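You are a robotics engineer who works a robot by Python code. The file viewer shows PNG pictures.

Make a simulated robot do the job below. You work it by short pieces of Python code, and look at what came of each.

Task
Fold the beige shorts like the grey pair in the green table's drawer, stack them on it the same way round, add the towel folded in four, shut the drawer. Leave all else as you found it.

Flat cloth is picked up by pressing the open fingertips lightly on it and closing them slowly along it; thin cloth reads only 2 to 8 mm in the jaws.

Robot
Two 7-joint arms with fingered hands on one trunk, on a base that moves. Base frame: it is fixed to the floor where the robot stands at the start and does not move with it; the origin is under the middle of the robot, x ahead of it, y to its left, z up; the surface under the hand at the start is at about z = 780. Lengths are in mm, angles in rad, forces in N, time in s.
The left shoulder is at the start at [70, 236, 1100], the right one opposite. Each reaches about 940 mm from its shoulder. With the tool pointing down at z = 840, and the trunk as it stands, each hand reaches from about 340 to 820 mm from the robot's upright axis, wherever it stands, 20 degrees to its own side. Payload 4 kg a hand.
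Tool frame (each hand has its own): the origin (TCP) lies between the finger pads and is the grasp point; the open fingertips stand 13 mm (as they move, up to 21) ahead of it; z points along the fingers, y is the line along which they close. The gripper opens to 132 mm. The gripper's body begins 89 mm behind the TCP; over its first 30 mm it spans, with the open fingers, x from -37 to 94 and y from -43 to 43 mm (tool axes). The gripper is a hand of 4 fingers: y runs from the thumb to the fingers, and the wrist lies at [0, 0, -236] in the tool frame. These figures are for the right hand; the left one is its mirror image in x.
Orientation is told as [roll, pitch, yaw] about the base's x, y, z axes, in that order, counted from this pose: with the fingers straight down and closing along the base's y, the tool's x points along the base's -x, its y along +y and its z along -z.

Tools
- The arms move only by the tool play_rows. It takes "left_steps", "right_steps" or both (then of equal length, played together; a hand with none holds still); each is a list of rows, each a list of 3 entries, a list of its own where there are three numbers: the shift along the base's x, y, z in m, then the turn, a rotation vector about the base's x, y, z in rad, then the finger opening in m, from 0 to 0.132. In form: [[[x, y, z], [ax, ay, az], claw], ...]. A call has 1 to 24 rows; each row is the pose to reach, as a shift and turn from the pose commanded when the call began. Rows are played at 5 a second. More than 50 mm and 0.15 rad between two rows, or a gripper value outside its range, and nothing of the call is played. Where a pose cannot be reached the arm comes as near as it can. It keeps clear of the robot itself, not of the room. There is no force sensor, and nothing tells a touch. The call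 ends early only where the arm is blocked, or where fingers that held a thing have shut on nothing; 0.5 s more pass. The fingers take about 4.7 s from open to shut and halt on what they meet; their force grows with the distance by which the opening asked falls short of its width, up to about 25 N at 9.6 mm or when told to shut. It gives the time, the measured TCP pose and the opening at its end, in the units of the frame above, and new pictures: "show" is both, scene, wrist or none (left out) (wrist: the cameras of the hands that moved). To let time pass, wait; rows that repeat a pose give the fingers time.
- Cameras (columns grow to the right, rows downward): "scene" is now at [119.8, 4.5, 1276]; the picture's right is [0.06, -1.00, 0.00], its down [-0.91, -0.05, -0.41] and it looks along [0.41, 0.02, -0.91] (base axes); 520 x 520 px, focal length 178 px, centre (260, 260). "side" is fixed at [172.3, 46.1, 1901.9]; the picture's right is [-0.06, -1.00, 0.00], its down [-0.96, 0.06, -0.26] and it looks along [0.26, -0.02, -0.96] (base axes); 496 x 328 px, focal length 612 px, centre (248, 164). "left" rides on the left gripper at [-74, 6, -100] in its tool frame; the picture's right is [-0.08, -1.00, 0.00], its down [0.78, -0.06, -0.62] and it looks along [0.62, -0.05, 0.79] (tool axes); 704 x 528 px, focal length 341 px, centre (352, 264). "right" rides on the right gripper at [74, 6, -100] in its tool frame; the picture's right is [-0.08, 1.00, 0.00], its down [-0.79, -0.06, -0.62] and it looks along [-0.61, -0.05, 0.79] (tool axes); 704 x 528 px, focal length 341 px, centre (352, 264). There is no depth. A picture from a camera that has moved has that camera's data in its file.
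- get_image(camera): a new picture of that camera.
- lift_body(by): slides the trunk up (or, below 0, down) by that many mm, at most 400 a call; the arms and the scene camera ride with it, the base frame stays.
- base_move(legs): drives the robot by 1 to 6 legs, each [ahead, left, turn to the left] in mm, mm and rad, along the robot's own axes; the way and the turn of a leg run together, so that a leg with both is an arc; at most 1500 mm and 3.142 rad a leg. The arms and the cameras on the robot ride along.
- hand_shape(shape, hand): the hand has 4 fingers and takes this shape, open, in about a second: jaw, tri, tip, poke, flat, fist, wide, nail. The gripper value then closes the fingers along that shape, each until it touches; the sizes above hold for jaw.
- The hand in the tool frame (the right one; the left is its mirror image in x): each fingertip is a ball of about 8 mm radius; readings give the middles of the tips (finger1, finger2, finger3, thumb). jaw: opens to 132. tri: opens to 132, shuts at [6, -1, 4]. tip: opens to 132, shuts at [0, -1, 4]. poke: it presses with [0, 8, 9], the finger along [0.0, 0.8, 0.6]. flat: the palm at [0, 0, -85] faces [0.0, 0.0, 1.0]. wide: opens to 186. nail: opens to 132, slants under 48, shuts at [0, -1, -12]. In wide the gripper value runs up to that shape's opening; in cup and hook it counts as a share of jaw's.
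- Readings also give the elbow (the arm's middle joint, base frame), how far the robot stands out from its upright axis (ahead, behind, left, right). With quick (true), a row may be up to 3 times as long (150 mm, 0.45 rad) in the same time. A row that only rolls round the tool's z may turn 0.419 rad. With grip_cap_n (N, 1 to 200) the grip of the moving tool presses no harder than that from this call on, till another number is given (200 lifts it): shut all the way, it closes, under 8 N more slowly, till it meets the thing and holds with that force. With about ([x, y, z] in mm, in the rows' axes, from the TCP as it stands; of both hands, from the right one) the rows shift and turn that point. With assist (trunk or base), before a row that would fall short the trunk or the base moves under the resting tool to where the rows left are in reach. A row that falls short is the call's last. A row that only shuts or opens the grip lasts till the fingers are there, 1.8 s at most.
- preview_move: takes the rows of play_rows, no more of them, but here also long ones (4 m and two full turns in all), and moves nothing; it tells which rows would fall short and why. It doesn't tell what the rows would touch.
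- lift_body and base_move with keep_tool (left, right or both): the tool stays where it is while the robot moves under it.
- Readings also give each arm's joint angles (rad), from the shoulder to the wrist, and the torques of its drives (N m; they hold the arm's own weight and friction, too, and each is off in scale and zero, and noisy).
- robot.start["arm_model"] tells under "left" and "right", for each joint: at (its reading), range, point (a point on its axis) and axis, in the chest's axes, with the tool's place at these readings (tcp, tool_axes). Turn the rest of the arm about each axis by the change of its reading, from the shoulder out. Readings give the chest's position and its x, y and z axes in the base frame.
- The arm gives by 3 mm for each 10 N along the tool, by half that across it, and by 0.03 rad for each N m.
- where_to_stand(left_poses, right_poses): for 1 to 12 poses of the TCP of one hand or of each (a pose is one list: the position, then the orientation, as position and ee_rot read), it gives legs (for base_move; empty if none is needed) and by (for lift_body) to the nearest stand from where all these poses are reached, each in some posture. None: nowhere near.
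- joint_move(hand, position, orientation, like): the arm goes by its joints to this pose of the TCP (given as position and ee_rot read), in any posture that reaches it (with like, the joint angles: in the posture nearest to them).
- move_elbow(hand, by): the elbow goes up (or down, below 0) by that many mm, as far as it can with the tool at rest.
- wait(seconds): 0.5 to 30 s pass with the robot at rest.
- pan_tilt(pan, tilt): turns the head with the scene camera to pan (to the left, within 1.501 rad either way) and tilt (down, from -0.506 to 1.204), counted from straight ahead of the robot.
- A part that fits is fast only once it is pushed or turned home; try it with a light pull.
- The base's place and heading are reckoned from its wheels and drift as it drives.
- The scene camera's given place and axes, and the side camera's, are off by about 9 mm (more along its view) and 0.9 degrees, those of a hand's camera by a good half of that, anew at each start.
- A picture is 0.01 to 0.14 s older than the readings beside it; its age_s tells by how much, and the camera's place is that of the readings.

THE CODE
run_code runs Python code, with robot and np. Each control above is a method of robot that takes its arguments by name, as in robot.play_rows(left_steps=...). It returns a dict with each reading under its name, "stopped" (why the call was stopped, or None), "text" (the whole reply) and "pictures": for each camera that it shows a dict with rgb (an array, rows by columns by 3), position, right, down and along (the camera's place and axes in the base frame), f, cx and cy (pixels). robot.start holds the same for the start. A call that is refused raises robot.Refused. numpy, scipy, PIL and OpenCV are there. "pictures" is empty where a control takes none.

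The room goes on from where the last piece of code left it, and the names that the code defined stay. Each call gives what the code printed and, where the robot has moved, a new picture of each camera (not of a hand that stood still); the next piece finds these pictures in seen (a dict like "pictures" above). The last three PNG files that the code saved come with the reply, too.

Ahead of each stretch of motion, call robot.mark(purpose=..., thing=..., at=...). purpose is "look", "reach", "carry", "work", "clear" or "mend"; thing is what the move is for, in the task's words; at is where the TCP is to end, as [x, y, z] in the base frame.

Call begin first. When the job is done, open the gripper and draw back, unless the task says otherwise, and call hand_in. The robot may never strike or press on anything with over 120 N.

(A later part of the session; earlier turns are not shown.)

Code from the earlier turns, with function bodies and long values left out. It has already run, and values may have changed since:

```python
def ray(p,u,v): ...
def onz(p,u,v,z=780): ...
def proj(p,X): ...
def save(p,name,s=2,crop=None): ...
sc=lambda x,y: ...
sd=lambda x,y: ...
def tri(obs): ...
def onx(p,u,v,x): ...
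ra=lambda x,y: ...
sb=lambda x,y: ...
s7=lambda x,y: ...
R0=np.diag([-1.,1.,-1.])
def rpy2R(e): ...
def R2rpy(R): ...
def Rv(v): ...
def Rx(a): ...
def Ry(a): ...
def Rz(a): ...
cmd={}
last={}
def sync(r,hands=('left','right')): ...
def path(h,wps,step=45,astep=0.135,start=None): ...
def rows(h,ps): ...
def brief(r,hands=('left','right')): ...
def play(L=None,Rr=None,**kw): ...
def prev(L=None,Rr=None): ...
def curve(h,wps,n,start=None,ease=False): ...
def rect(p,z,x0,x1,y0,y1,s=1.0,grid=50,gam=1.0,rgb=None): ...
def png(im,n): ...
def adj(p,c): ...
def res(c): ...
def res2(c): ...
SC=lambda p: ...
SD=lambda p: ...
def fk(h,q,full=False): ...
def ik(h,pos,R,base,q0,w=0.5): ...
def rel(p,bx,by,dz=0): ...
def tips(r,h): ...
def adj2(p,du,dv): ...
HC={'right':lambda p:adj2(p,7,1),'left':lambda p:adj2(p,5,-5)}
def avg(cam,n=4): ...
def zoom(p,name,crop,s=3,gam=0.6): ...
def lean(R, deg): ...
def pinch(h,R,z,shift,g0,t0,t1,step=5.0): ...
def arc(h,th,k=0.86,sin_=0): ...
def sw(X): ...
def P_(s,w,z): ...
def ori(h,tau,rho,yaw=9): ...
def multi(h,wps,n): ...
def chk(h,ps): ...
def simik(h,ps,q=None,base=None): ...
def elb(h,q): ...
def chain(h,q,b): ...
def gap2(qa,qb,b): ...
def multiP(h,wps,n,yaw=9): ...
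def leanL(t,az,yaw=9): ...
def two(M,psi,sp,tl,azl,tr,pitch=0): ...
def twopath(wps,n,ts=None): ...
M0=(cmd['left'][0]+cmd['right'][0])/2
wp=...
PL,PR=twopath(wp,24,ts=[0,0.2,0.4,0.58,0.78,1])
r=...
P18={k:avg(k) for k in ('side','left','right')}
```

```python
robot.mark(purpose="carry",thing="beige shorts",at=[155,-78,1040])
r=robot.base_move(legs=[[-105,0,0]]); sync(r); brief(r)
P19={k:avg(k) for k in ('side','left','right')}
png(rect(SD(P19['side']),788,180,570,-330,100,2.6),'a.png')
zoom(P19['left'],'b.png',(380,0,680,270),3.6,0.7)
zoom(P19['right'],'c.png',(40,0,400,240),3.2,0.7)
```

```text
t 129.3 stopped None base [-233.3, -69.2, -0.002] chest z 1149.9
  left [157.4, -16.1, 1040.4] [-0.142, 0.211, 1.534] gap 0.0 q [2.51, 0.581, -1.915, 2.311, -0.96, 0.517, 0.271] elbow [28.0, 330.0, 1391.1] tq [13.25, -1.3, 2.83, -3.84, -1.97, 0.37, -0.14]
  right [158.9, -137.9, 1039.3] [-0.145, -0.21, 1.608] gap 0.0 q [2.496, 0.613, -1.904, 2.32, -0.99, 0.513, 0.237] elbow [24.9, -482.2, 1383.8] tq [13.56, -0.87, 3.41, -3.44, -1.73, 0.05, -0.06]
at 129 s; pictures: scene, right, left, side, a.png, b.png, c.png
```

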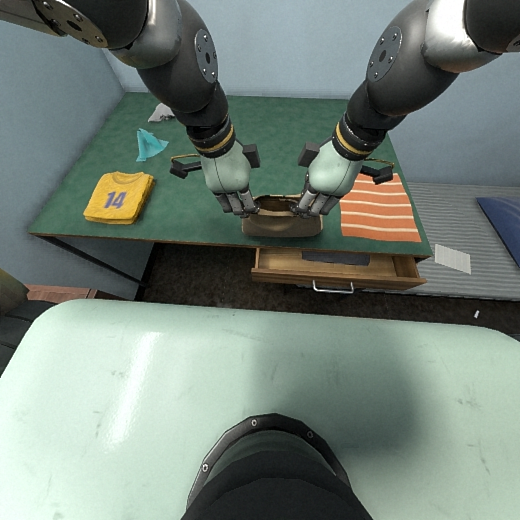

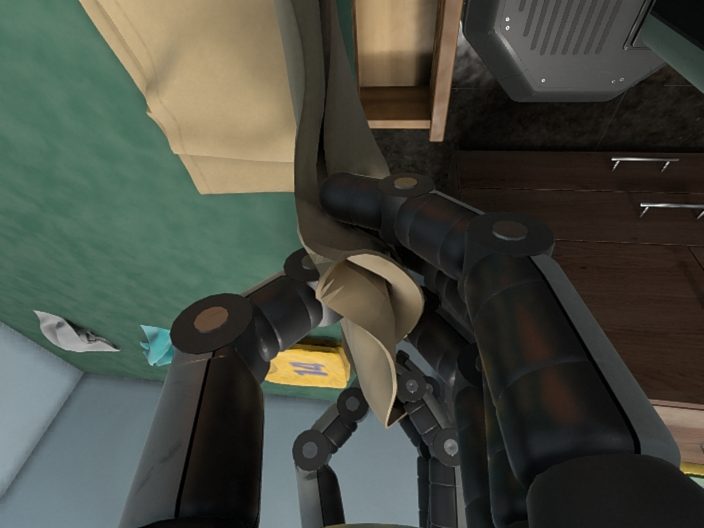

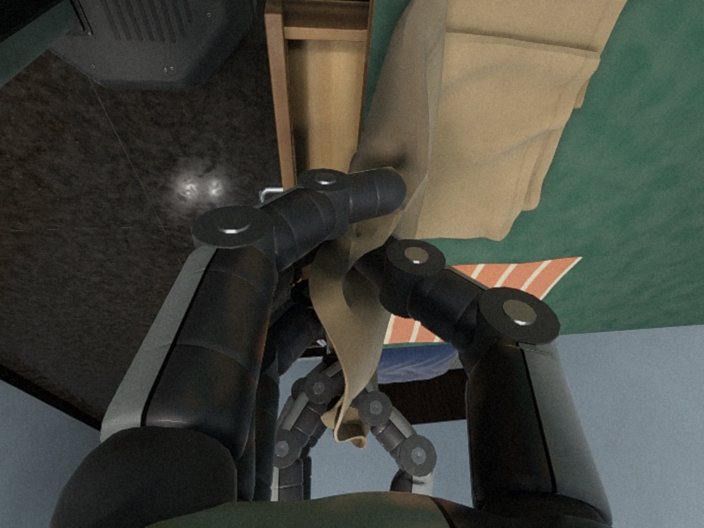

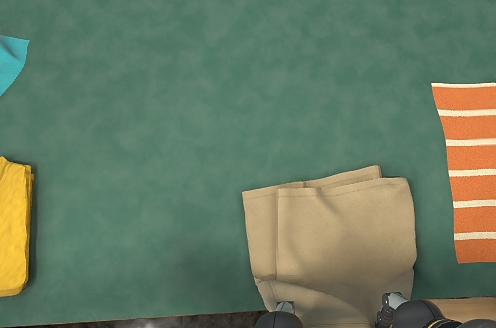

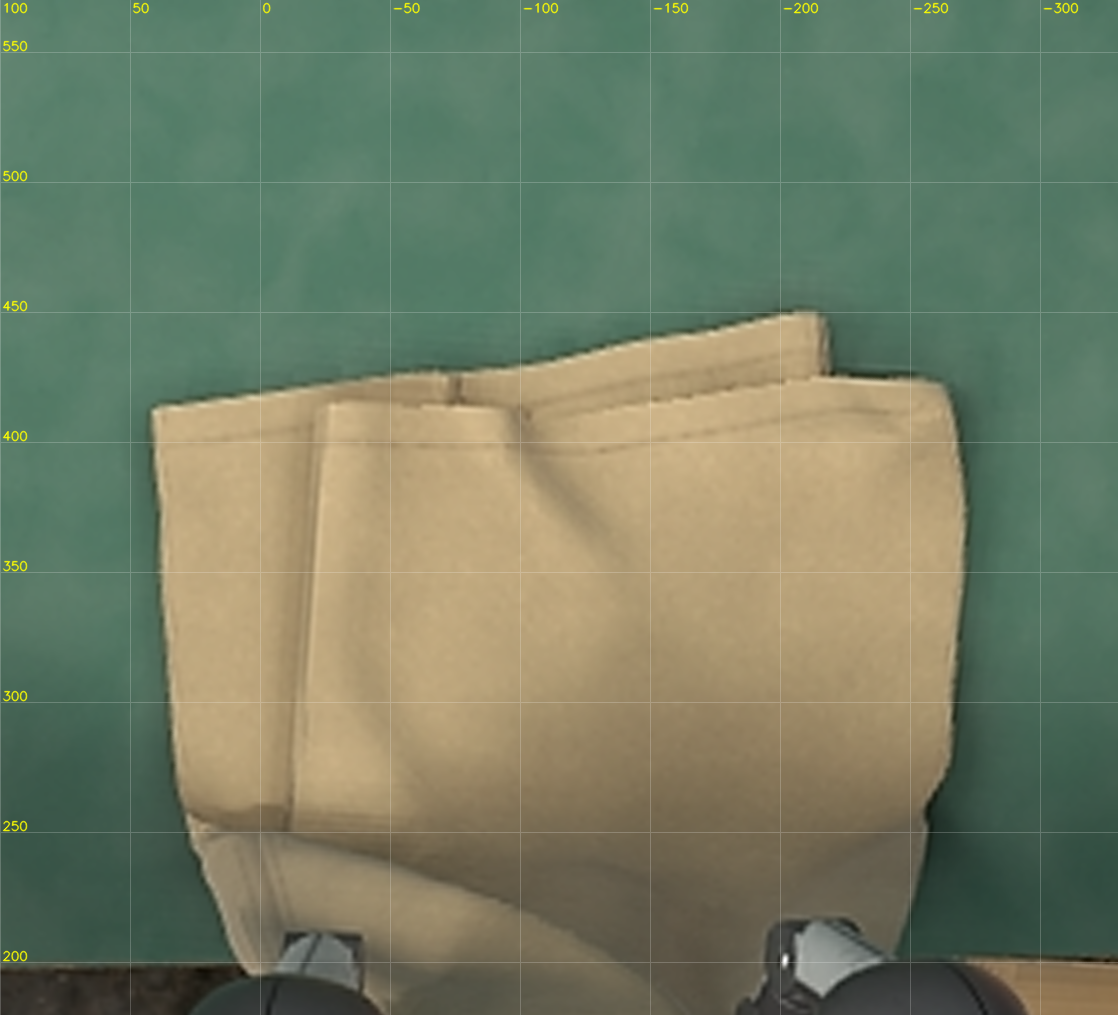

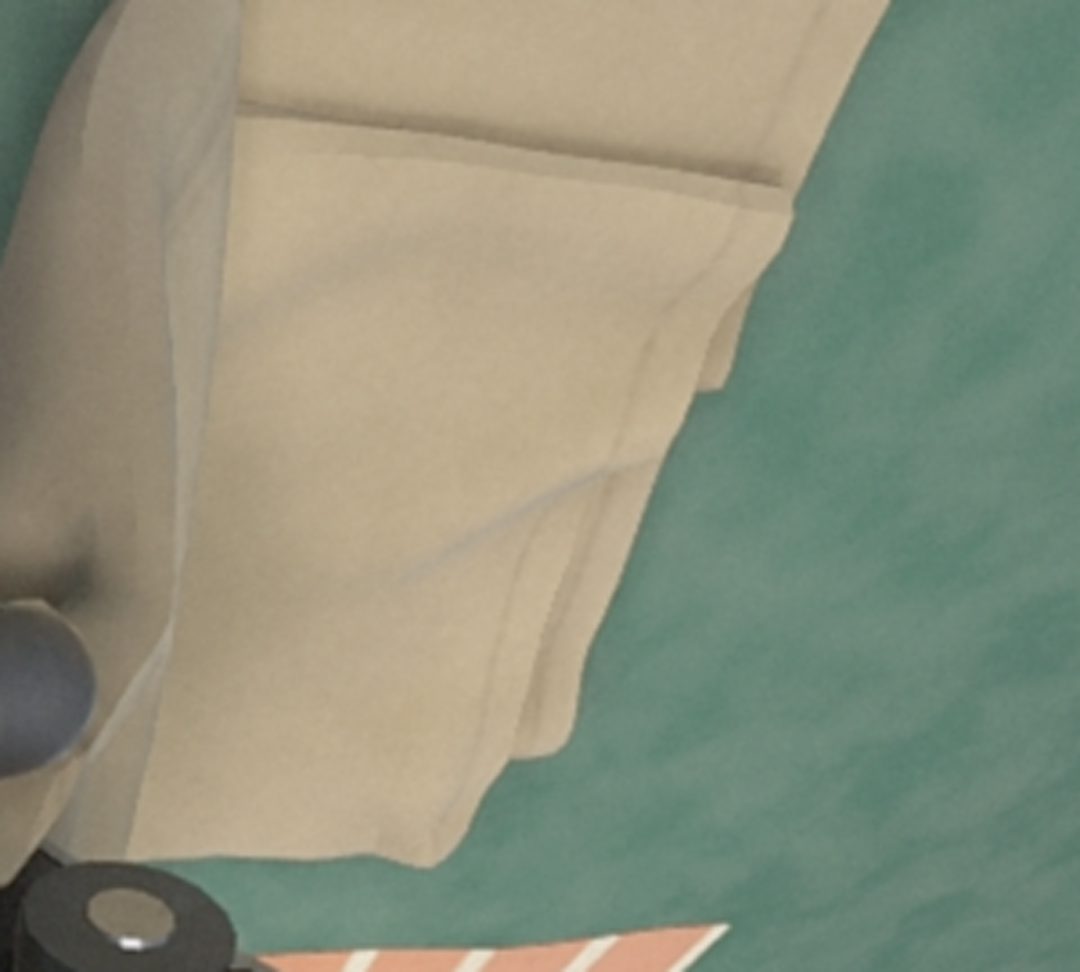

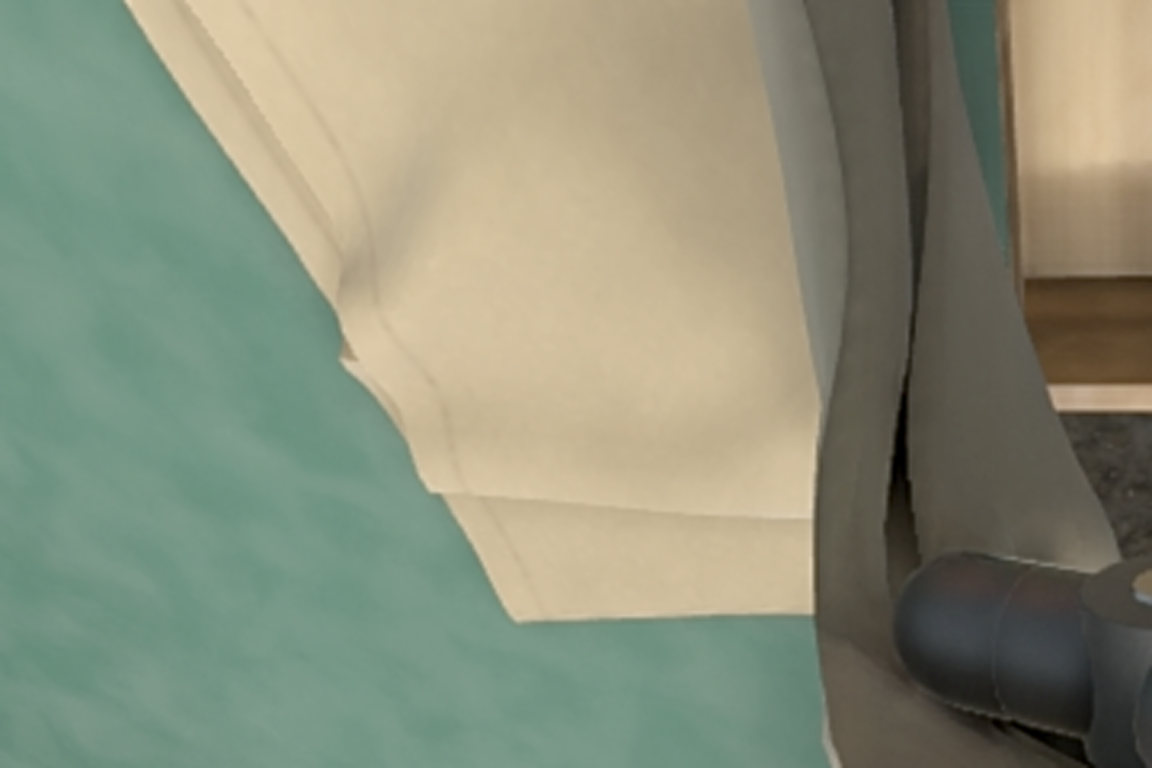

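```python
robot.mark(purpose="mend",thing="beige shorts (upper leg)",at=[345,-35,802])
pL0,RL0,_=cmd['left']; pR0,RR0_,_=cmd['right']
sh=np.array([22,0,-4.])
pl=path('left',[(pL0+sh,None,0,2)]); pr=path('right',[(pR0+sh,None,0,2)])
pl+=[(pL0+sh,RL0,44)]*8
up=pL0+sh-RL0[:,2]*62
pl+=curve('left',[(up+[0,5,0],RL0,40),((270,25,1075),Rz(55)@R0,38),((335,0,960),Rz(15)@R0,38),((345,-33,850),lean(R0,2),38)],18,start=pl[-1])
chk('left',pl)
b=(*last['robot x, y, heading'],last['chest position'][2])
oa=simik('left',pl); qb=np.array(last['right_joint angles'])
print([round(gap2(a[0],qb,b)) for a in oa],[round(a[1]) for a in oa])
r=prev(L=pl[7:],Rr=[pr[-1]])
```

```text
left 28 max step 44.7 0.104
[62, 63, 63, 63, 63, 63, 63, 63, 63, 63, 79, 90, 95, 100, 108, 116, 124, 131, 136, 140, 141, 141, 141, 140, 135, 125, 113, 99] [0, 0, 0, 0, 0, 0, 0, 0, 0, 0, 0, 0, 0, 0, 0, 0, 0, 0, 0, 0, 0, 0, 0, 0, 0, 0, 0, 0]
every row is in reach
left fingertips at the last pose, as now bent (base frame): [[367.0, -38.0, 850.0], [344.0, -18.0, 843.0], [321.0, -33.0, 847.0], [344.0, -37.0, 850.0]]
right fingertips at the last pose, as now bent (base frame): [[185.0, -160.0, 1031.0], [167.0, -136.0, 1026.0], [177.0, -115.0, 1036.0], [182.0, -138.0, 1035.0]]
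at 129 s; pictures: scene, side
```

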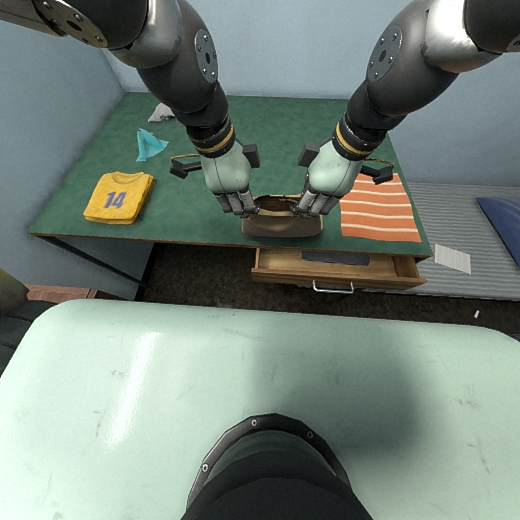

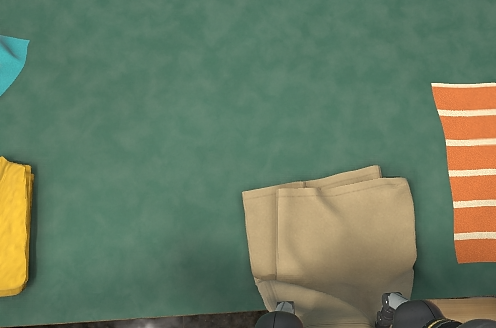

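```python
PL=pl
r=play(L=PL[:14],Rr=pr); print(r['right_fingertips'])
zoom(avg('scene'),'a.png',(190,130,370,300),5.5,0.7)
```

```text
t 133.6 stopped None base [-233.1, -69.2, -0.002] chest z 1150.2
  left [192.7, 14.3, 1093.5] [-0.107, 0.129, 1.33] gap 41.1 q [2.595, 0.55, -1.986, 2.087, -1.079, 0.749, -0.18] elbow [11.0, 320.9, 1410.1] tq [13.06, -2.07, 5.27, -5.29, 0.39, -0.2, -0.12]
  right [180.4, -138.1, 1035.4] [-0.143, -0.208, 1.604] gap 0.0 q [2.463, 0.595, -1.932, 2.257, -1.0, 0.499, 0.178] elbow [35.0, -478.1, 1380.0] tq [14.11, -1.03, 5.74, -4.41, 0.36, -0.33, -0.09]
[[22.3, -3.7, 0.4], [0.2, 14.9, 7.4], [-22.7, -2.9, 0.9], [-0.5, -1.6, 0.1]]
at 134 s; pictures: scene, right, left, side, a.png
```

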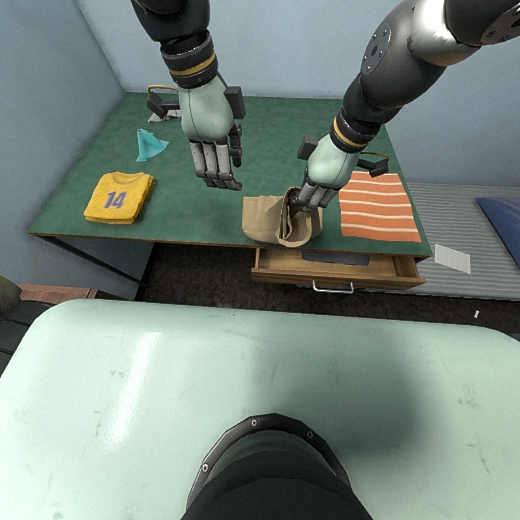

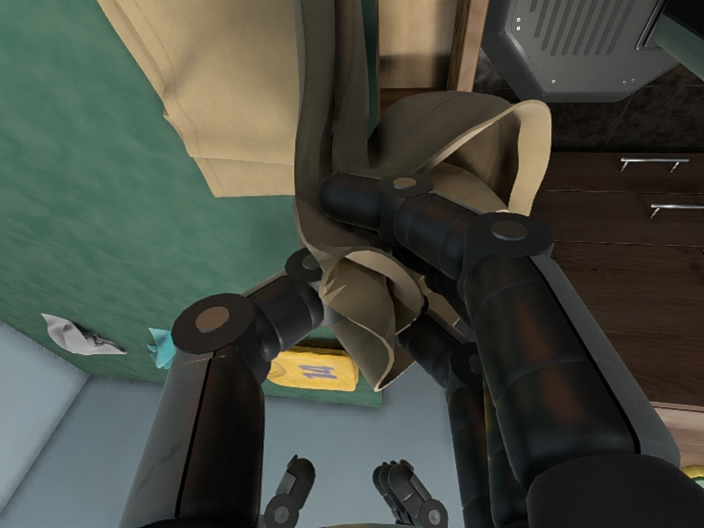

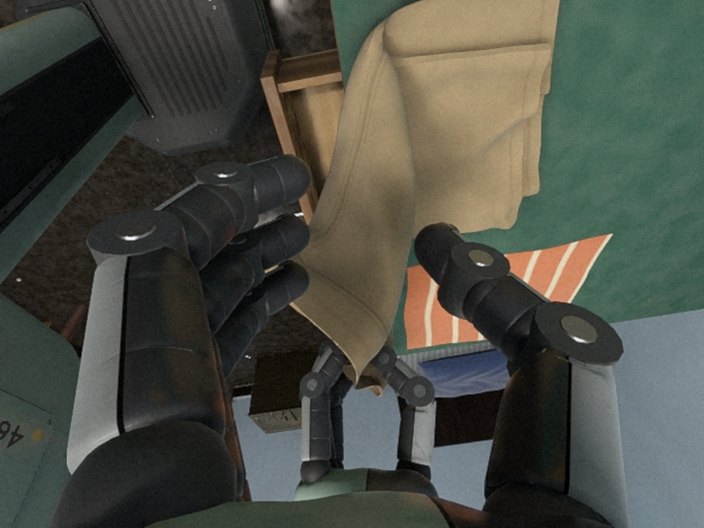

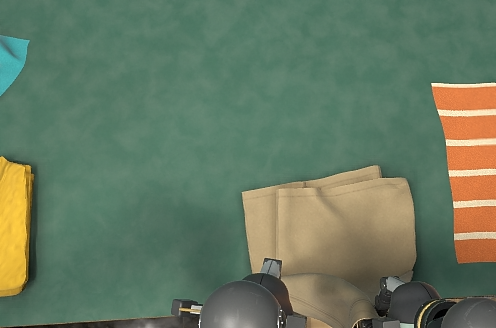

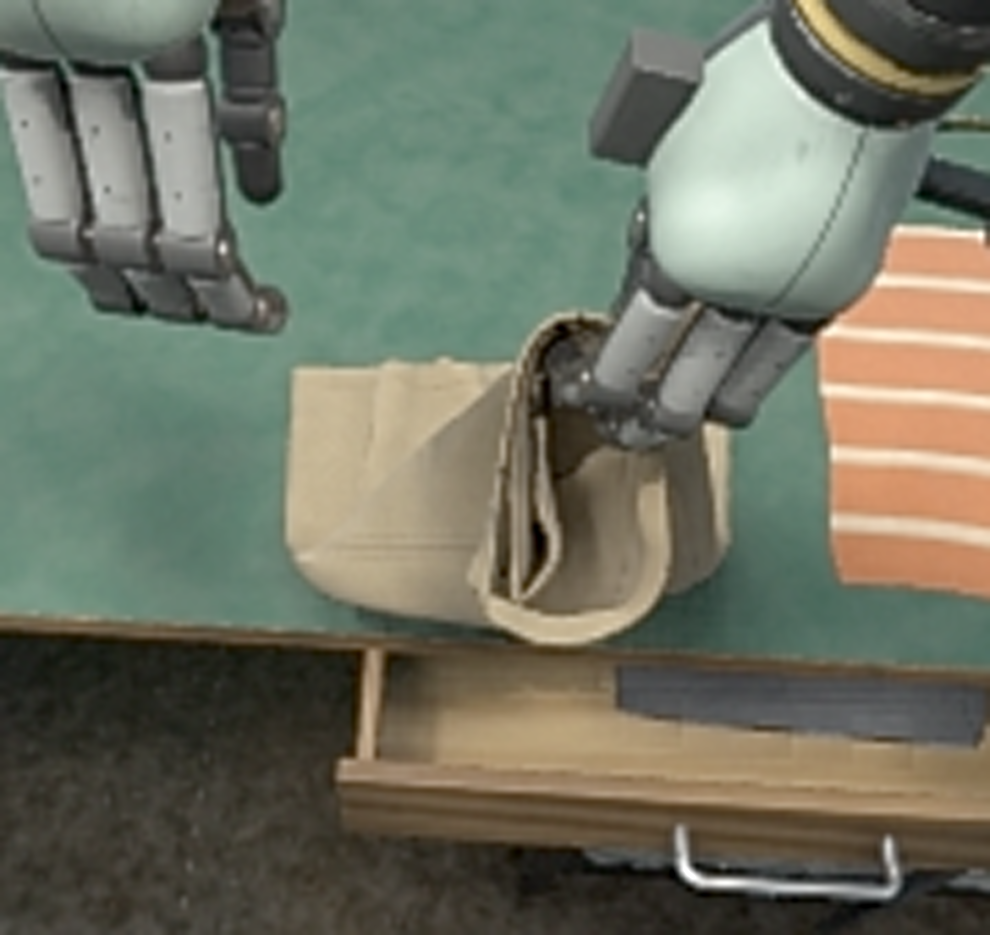

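```python
r=play(L=PL[14:])
P20=seen if False else r['pictures']
pL=HC['left'](robot.get_image(camera='left')['pictures']['left'])
png(rect(pL,790,220,440,-130,90,4.5,grid=20,gam=0.7),'a.png')
```

```text
t 137.0 stopped None base [-233.1, -69.2, -0.002] chest z 1149.5
  left [344.9, -33.8, 849.1] [0.033, 0.003, -0.002] gap 38.1 q [2.009, 0.058, -2.25, 1.45, -1.005, 0.501, -1.763] elbow [161.0, 159.1, 1279.9] tq [22.0, 1.12, 5.68, -3.51, -0.03, -0.17, -0.22]
at 137 s; pictures: scene, left, side, a.png
```

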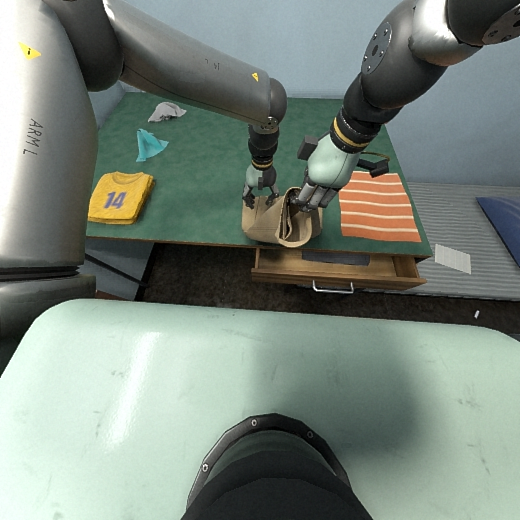

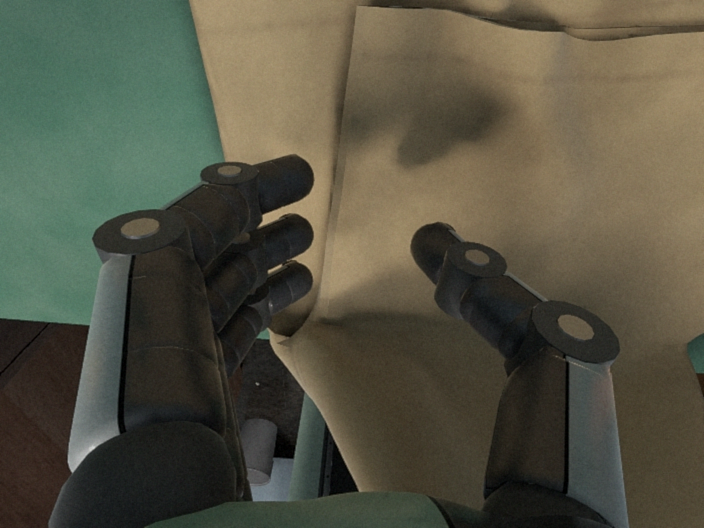

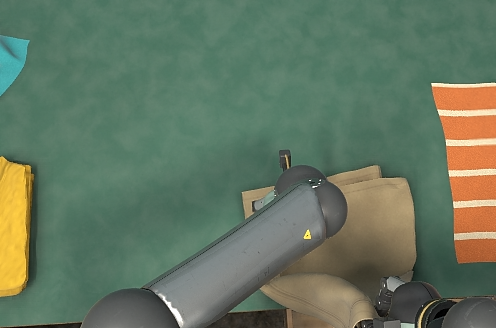

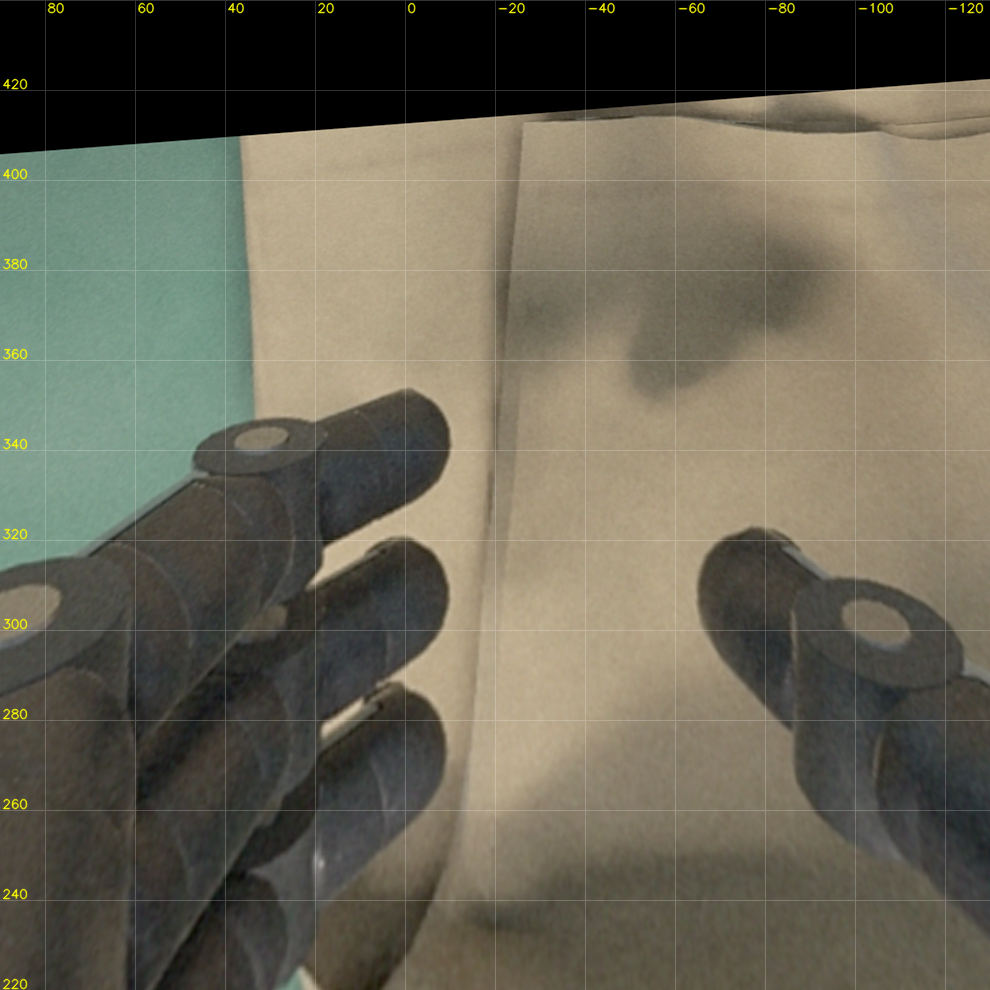

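```python
Ra=Rz(-5)@R0
pl=path('left',[((348,-37,815),lean(Ra,2),38,2),((348,-37,801.5),None,38,3)])
r=play(L=pl)
pl=pinch('left',Ra,801.5,-13,38,2,2)
r=play(L=pl); print(r['left_fingertips'])
```

```text
t 139.4 stopped None base [-233.2, -69.2, -0.002] chest z 1149.9
  left [347.8, -37.7, 802.4] [0.035, -0.003, -0.087] gap 38.1 q [1.894, 0.045, -2.239, 1.395, -1.009, 0.41, -1.871] elbow [174.1, 155.1, 1241.9] tq [21.85, 0.82, 5.3, -2.87, 0.14, -0.25, -0.17]
t 142.4 stopped None base [-233.1, -69.2, -0.002] chest z 1149.9
  left [346.5, -49.8, 801.6] [0.035, -0.003, -0.087] gap 3.0 q [1.888, 0.019, -2.231, 1.375, -1.014, 0.415, -1.861] elbow [174.1, 145.0, 1240.0] tq [21.87, 1.14, 5.0, -2.71, -0.09, -0.11, -0.16]
[[-23.1, -1.9, 0.4], [-0.2, 14.9, 5.9], [22.9, -0.2, 1.1], [-0.7, -2.9, -0.7]]
at 142 s; pictures: scene, left, side
```

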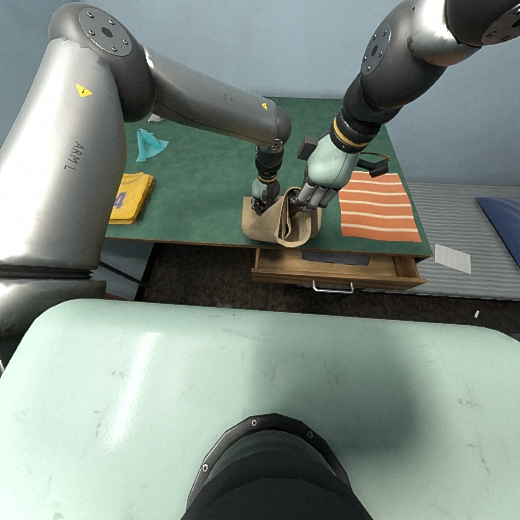

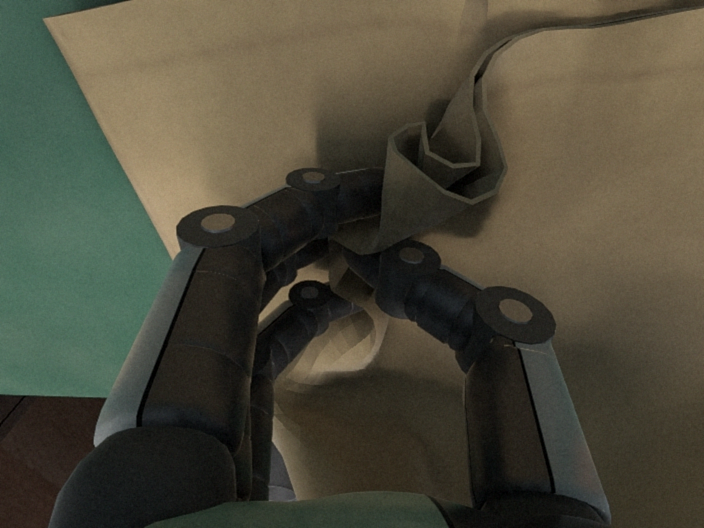

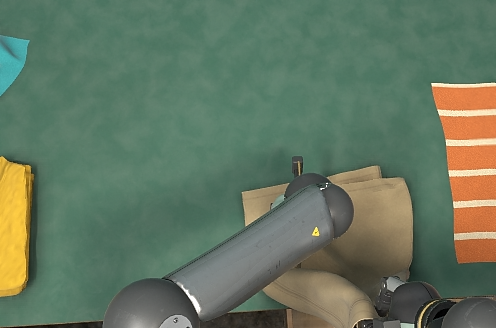

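```python
pl=curve('left',[((347,-40,814),Rz(-3)@Rx(-14)@R0,0),((350,0,820),Rx(-42)@R0,0)],8)
r=prev(L=pl)
if 'every row' in r['text']:
    r=play(L=pl); print(r['left_fingertips'])
    png(rect(SD(avg('side')),788,180,570,-330,100,2.6),'a.png')
```

```text
every row is in reach
left fingertips at the last pose, as now bent (base frame): [[372.0, -1.0, 822.0], [349.0, 7.0, 805.0], [326.0, -1.0, 820.0], [349.0, -1.0, 822.0]]
t 144.9 stopped None base [-233.1, -69.2, -0.002] chest z 1149.8
  left [349.3, 1.3, 819.9] [-0.733, 0.0, -0.001] gap 0.0 q [1.698, 0.702, -2.066, 1.602, -0.518, 0.497, -2.056] elbow [120.9, 367.0, 1171.2] tq [21.17, -0.86, 8.74, -0.73, 1.21, 0.22, -0.22]
[[-22.8, -5.4, -0.2], [0.0, 16.6, 7.7], [23.3, -3.4, -0.6], [0.4, 1.1, -1.0]]
at 145 s; pictures: scene, left, side, a.png
```

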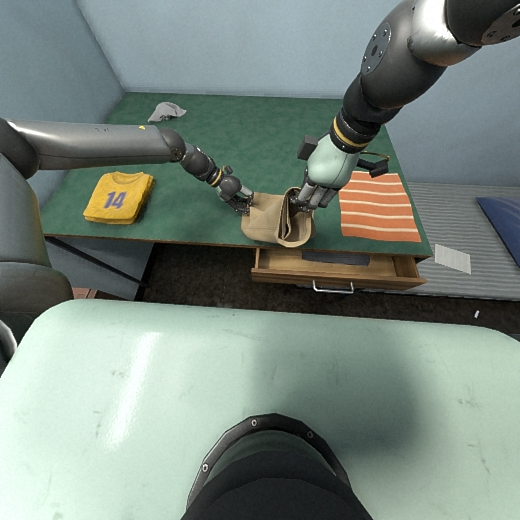

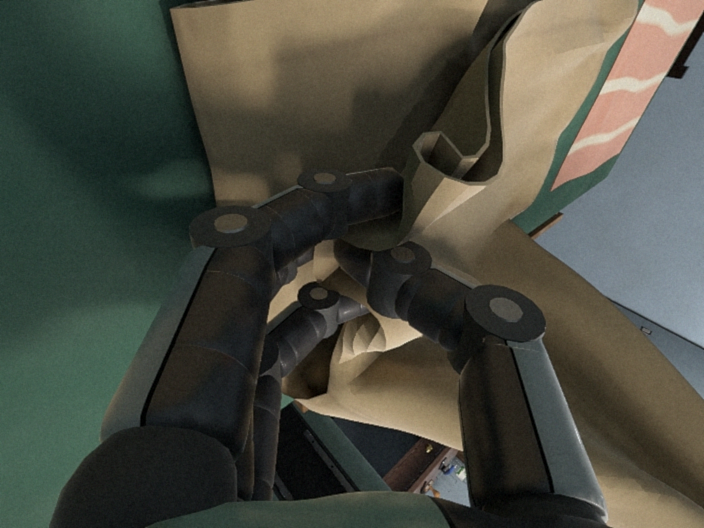

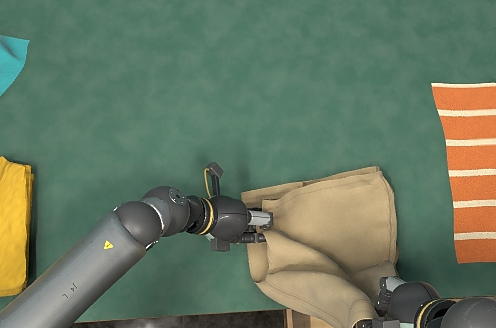

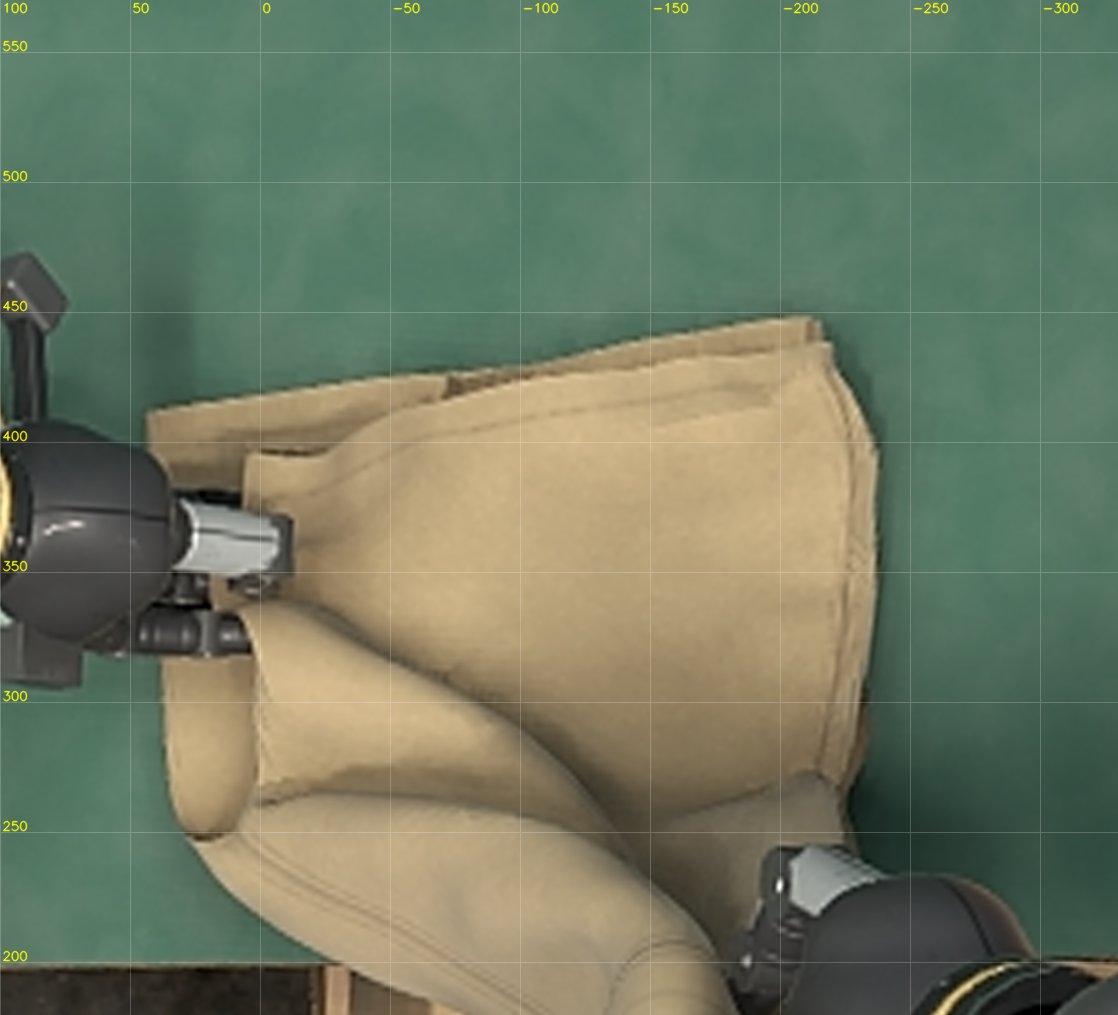

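```python
Rb=Rx(-42)@R0
pl=path('left',[((351,6,821),Rb,0,1)])
pl+=[(np.array([351,6,826.]),Rb,34)]*6
pl+=path('left',[((351,45,832),Rb,44,4),((335,80,880),Rx(-38)@R0,60,3)],start=pl[-1])
r=play(L=pl)
png(rect(SD(avg('side')),788,180,570,-330,100,2.6),'a.png')
zoom(avg('scene'),'b.png',(190,150,370,290),6,0.7)
```

```text
t 148.8 stopped None base [-233.2, -69.2, -0.002] chest z 1150.3
  left [333.5, 81.1, 879.8] [-0.667, 0.002, 0.004] gap 58.8 q [1.909, 0.862, -2.135, 1.705, -0.668, 0.586, -2.101] elbow [75.8, 410.1, 1216.0] tq [19.15, -4.12, 8.48, -1.22, 1.01, 0.3, -0.23]
at 149 s; pictures: scene, left, side, a.png, b.png
```

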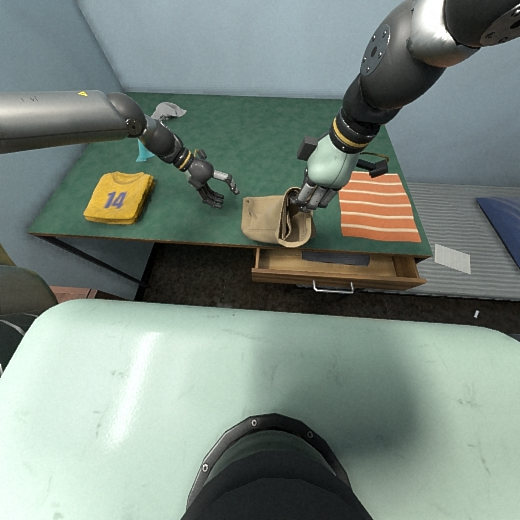

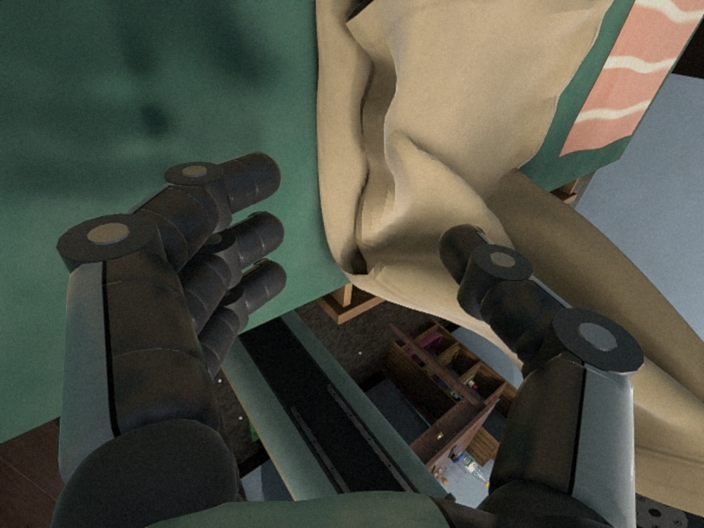

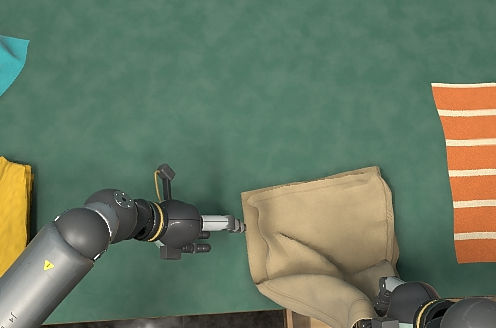

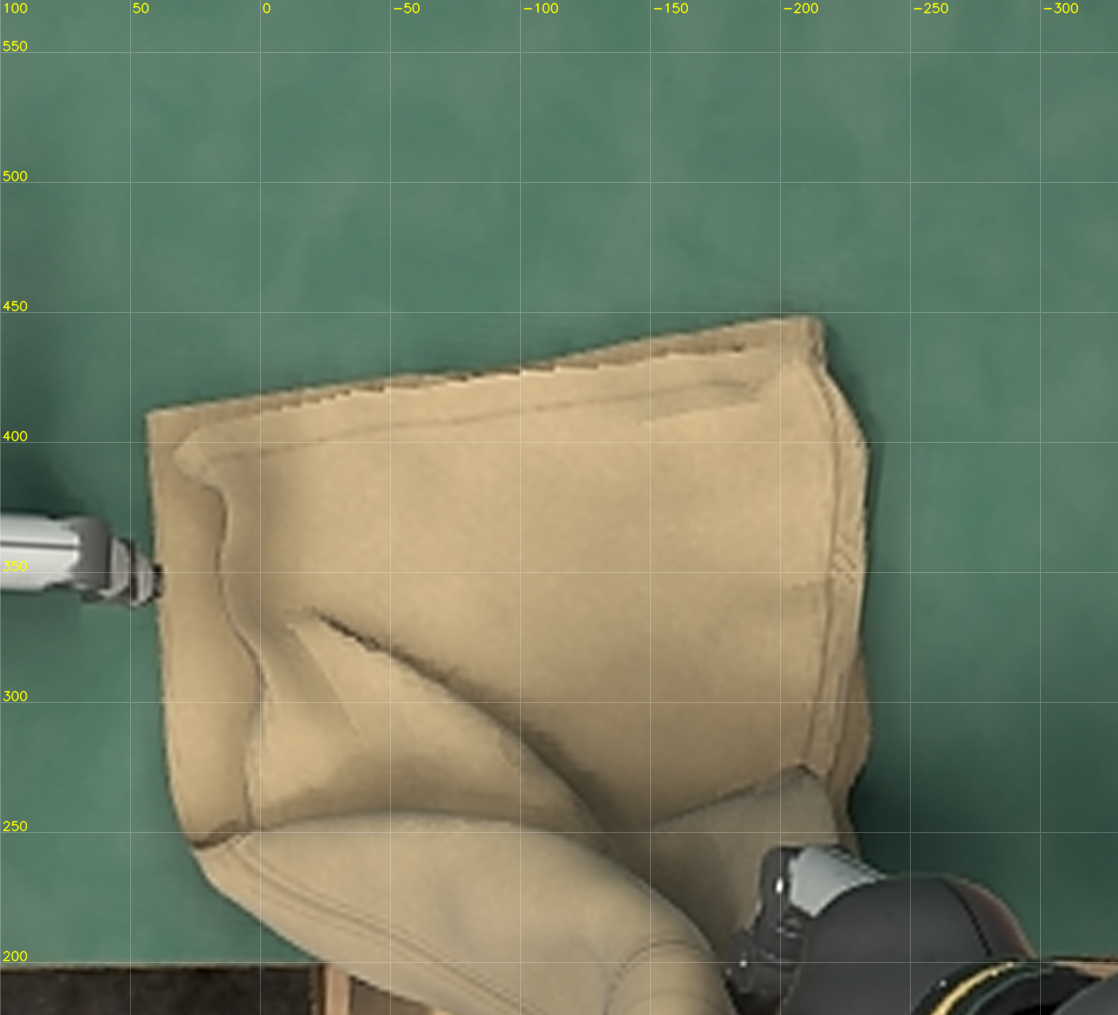

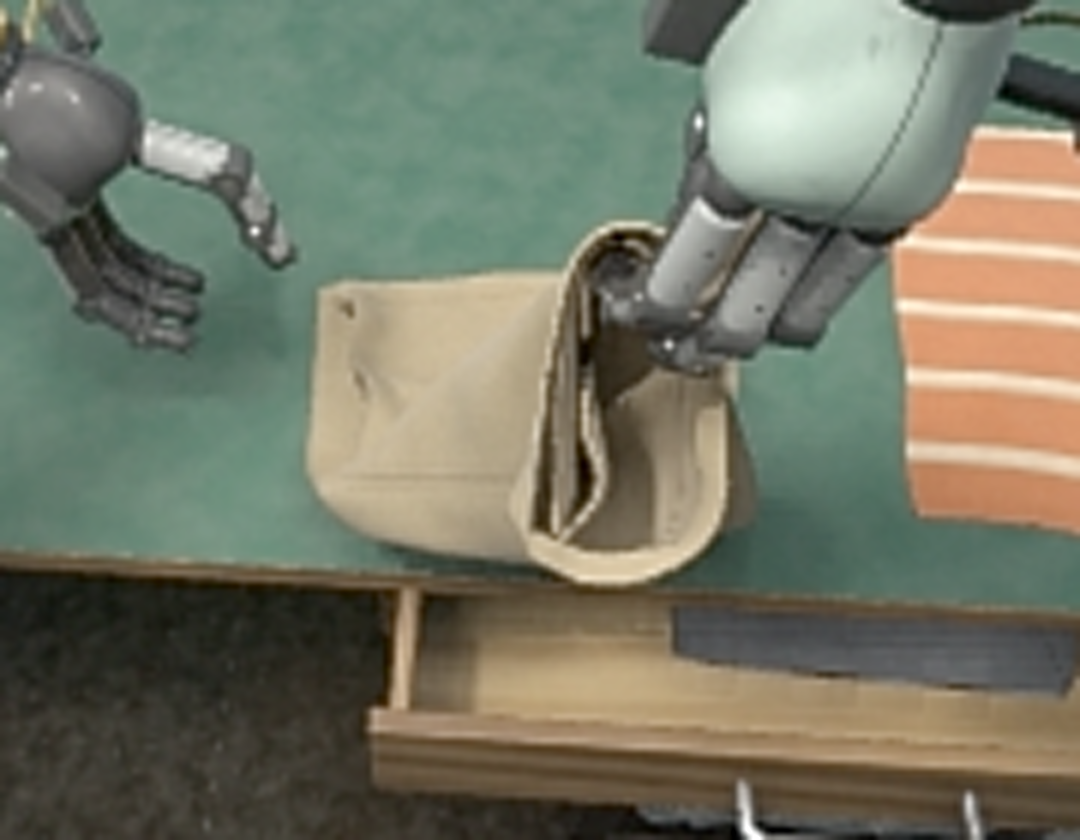

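```python
robot.mark(purpose="work",thing="beige shorts (cross fold)",at=[275,-120,1035])
r=robot.base_move(legs=[[95,15,0]]); sync(r); brief(r)
zoom(avg('scene'),'b.png',(190,150,370,290),6,0.7)
```

```text
t 150.7 stopped None base [-138.6, -55.3, -0.004] chest z 1150.4
  left [428.6, 97.0, 880.1] [-0.667, 0.002, 0.004] gap 59.4 q [1.909, 0.862, -2.136, 1.703, -0.67, 0.588, -2.105] elbow [171.1, 425.0, 1217.0] tq [20.15, -3.32, 8.66, -0.88, 1.04, 0.14, -0.14]
  right [275.5, -122.3, 1035.4] [-0.142, -0.208, 1.606] gap 0.0 q [2.464, 0.595, -1.93, 2.26, -1.0, 0.497, 0.18] elbow [131.0, -463.1, 1381.0] tq [14.83, -0.78, 5.9, -3.87, 0.34, -0.43, -0.05]
at 151 s; pictures: scene, right, left, side, b.png
```

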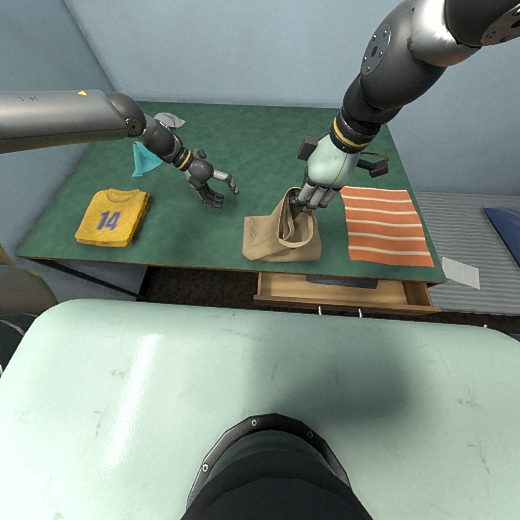

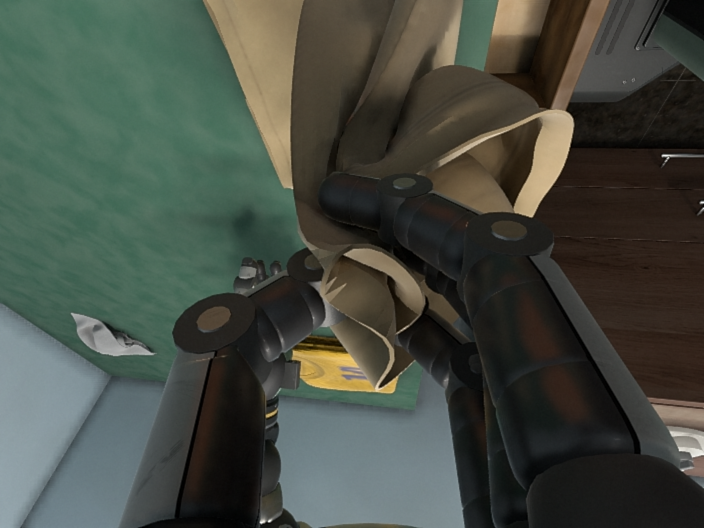

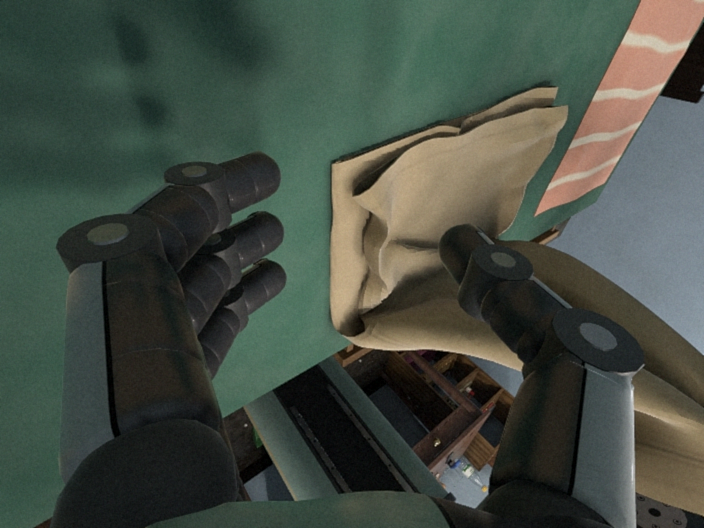

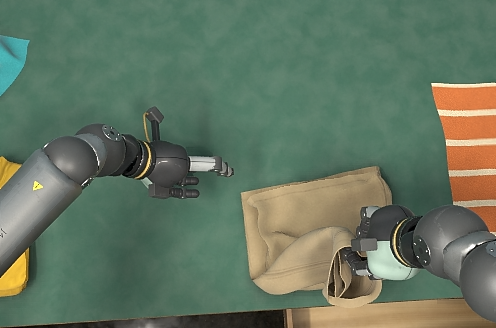

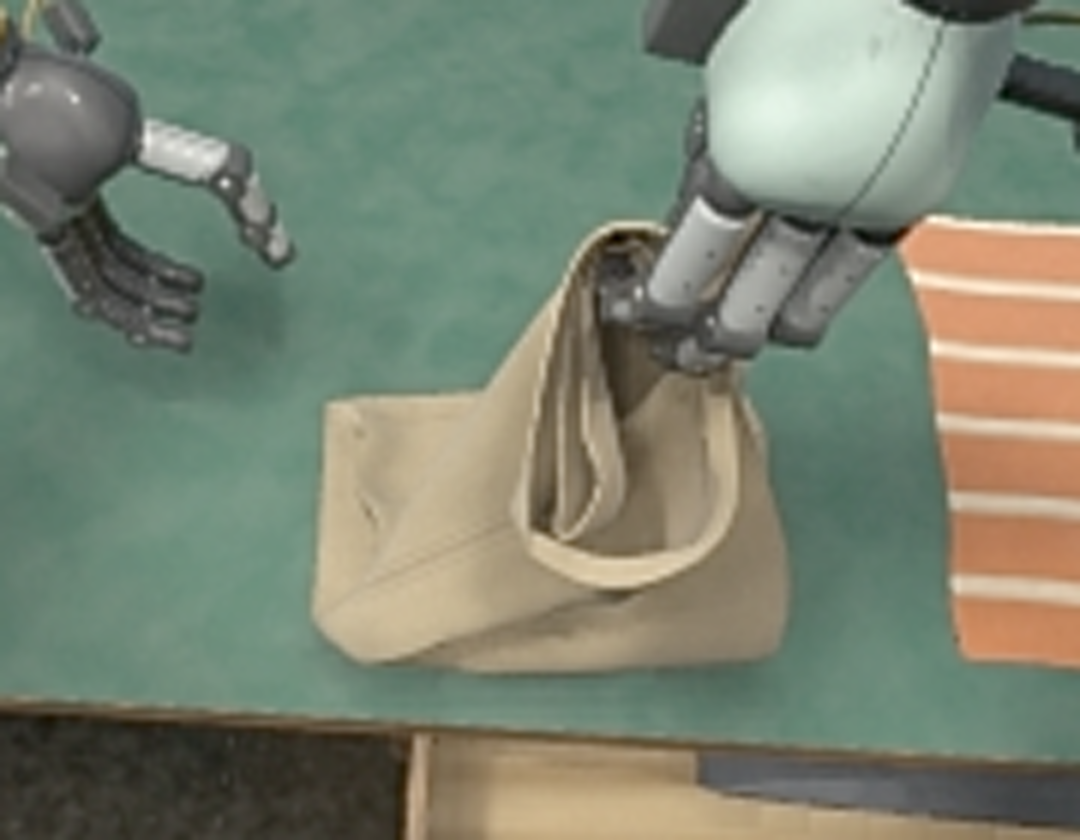

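```python
def oriR(psi,pitch,tr): return Rz(psi)@Rx(pitch)@Ry(tr)@Rz(180)@R0
pr=curve('right',[((340,-112,1005),oriR(-92,-6,10),0),((408,-102,935),oriR(-96,-22,8),0)],11,ease=True)
RLs=ori('left',55,120,yaw=4)
pl=curve('left',[((410,150,950),RLs,80)],15)
r=prev(L=pl,Rr=pr)
if 'every row' in r['text']:
    r=play(L=pl,Rr=pr); print(r['right_fingertips'])
    zoom(avg('scene'),'b.png',(190,150,370,290),6,0.7)
```

```text
every row is in reach
left fingertips at the last pose, as now bent (base frame): [[366.0, 142.0, 947.0], [379.0, 131.0, 963.0], [391.0, 121.0, 979.0], [444.0, 160.0, 932.0]]
right fingertips at the last pose, as now bent (base frame): [[409.0, -126.0, 930.0], [391.0, -100.0, 934.0], [413.0, -80.0, 936.0], [408.0, -103.0, 935.0]]
t 156.4 stopped None base [-138.7, -55.3, -0.004] chest z 1151.2
  left [410.1, 148.5, 950.1] [0.625, 0.789, 2.433] gap 79.2 q [1.635, 1.18, -1.669, 1.737, -0.819, 0.738, -0.129] elbow [93.9, 488.0, 1159.0] tq [16.31, -2.11, 9.28, 0.2, 1.26, 0.4, -0.1]
  right [408.8, -103.1, 934.8] [0.382, -0.131, 1.414] gap 0.0 q [2.072, 0.129, -2.267, 1.29, -1.065, 1.042, -0.274] elbow [245.9, -312.8, 1301.1] tq [24.13, 1.87, 5.18, -3.68, 0.02, 0.34, -0.06]
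[[22.1, -5.3, -0.7], [0.1, 16.3, 8.0], [-24.1, -4.1, 1.2], [-0.1, 1.1, -1.0]]
at 156 s; pictures: scene, right, left, side, b.png
```

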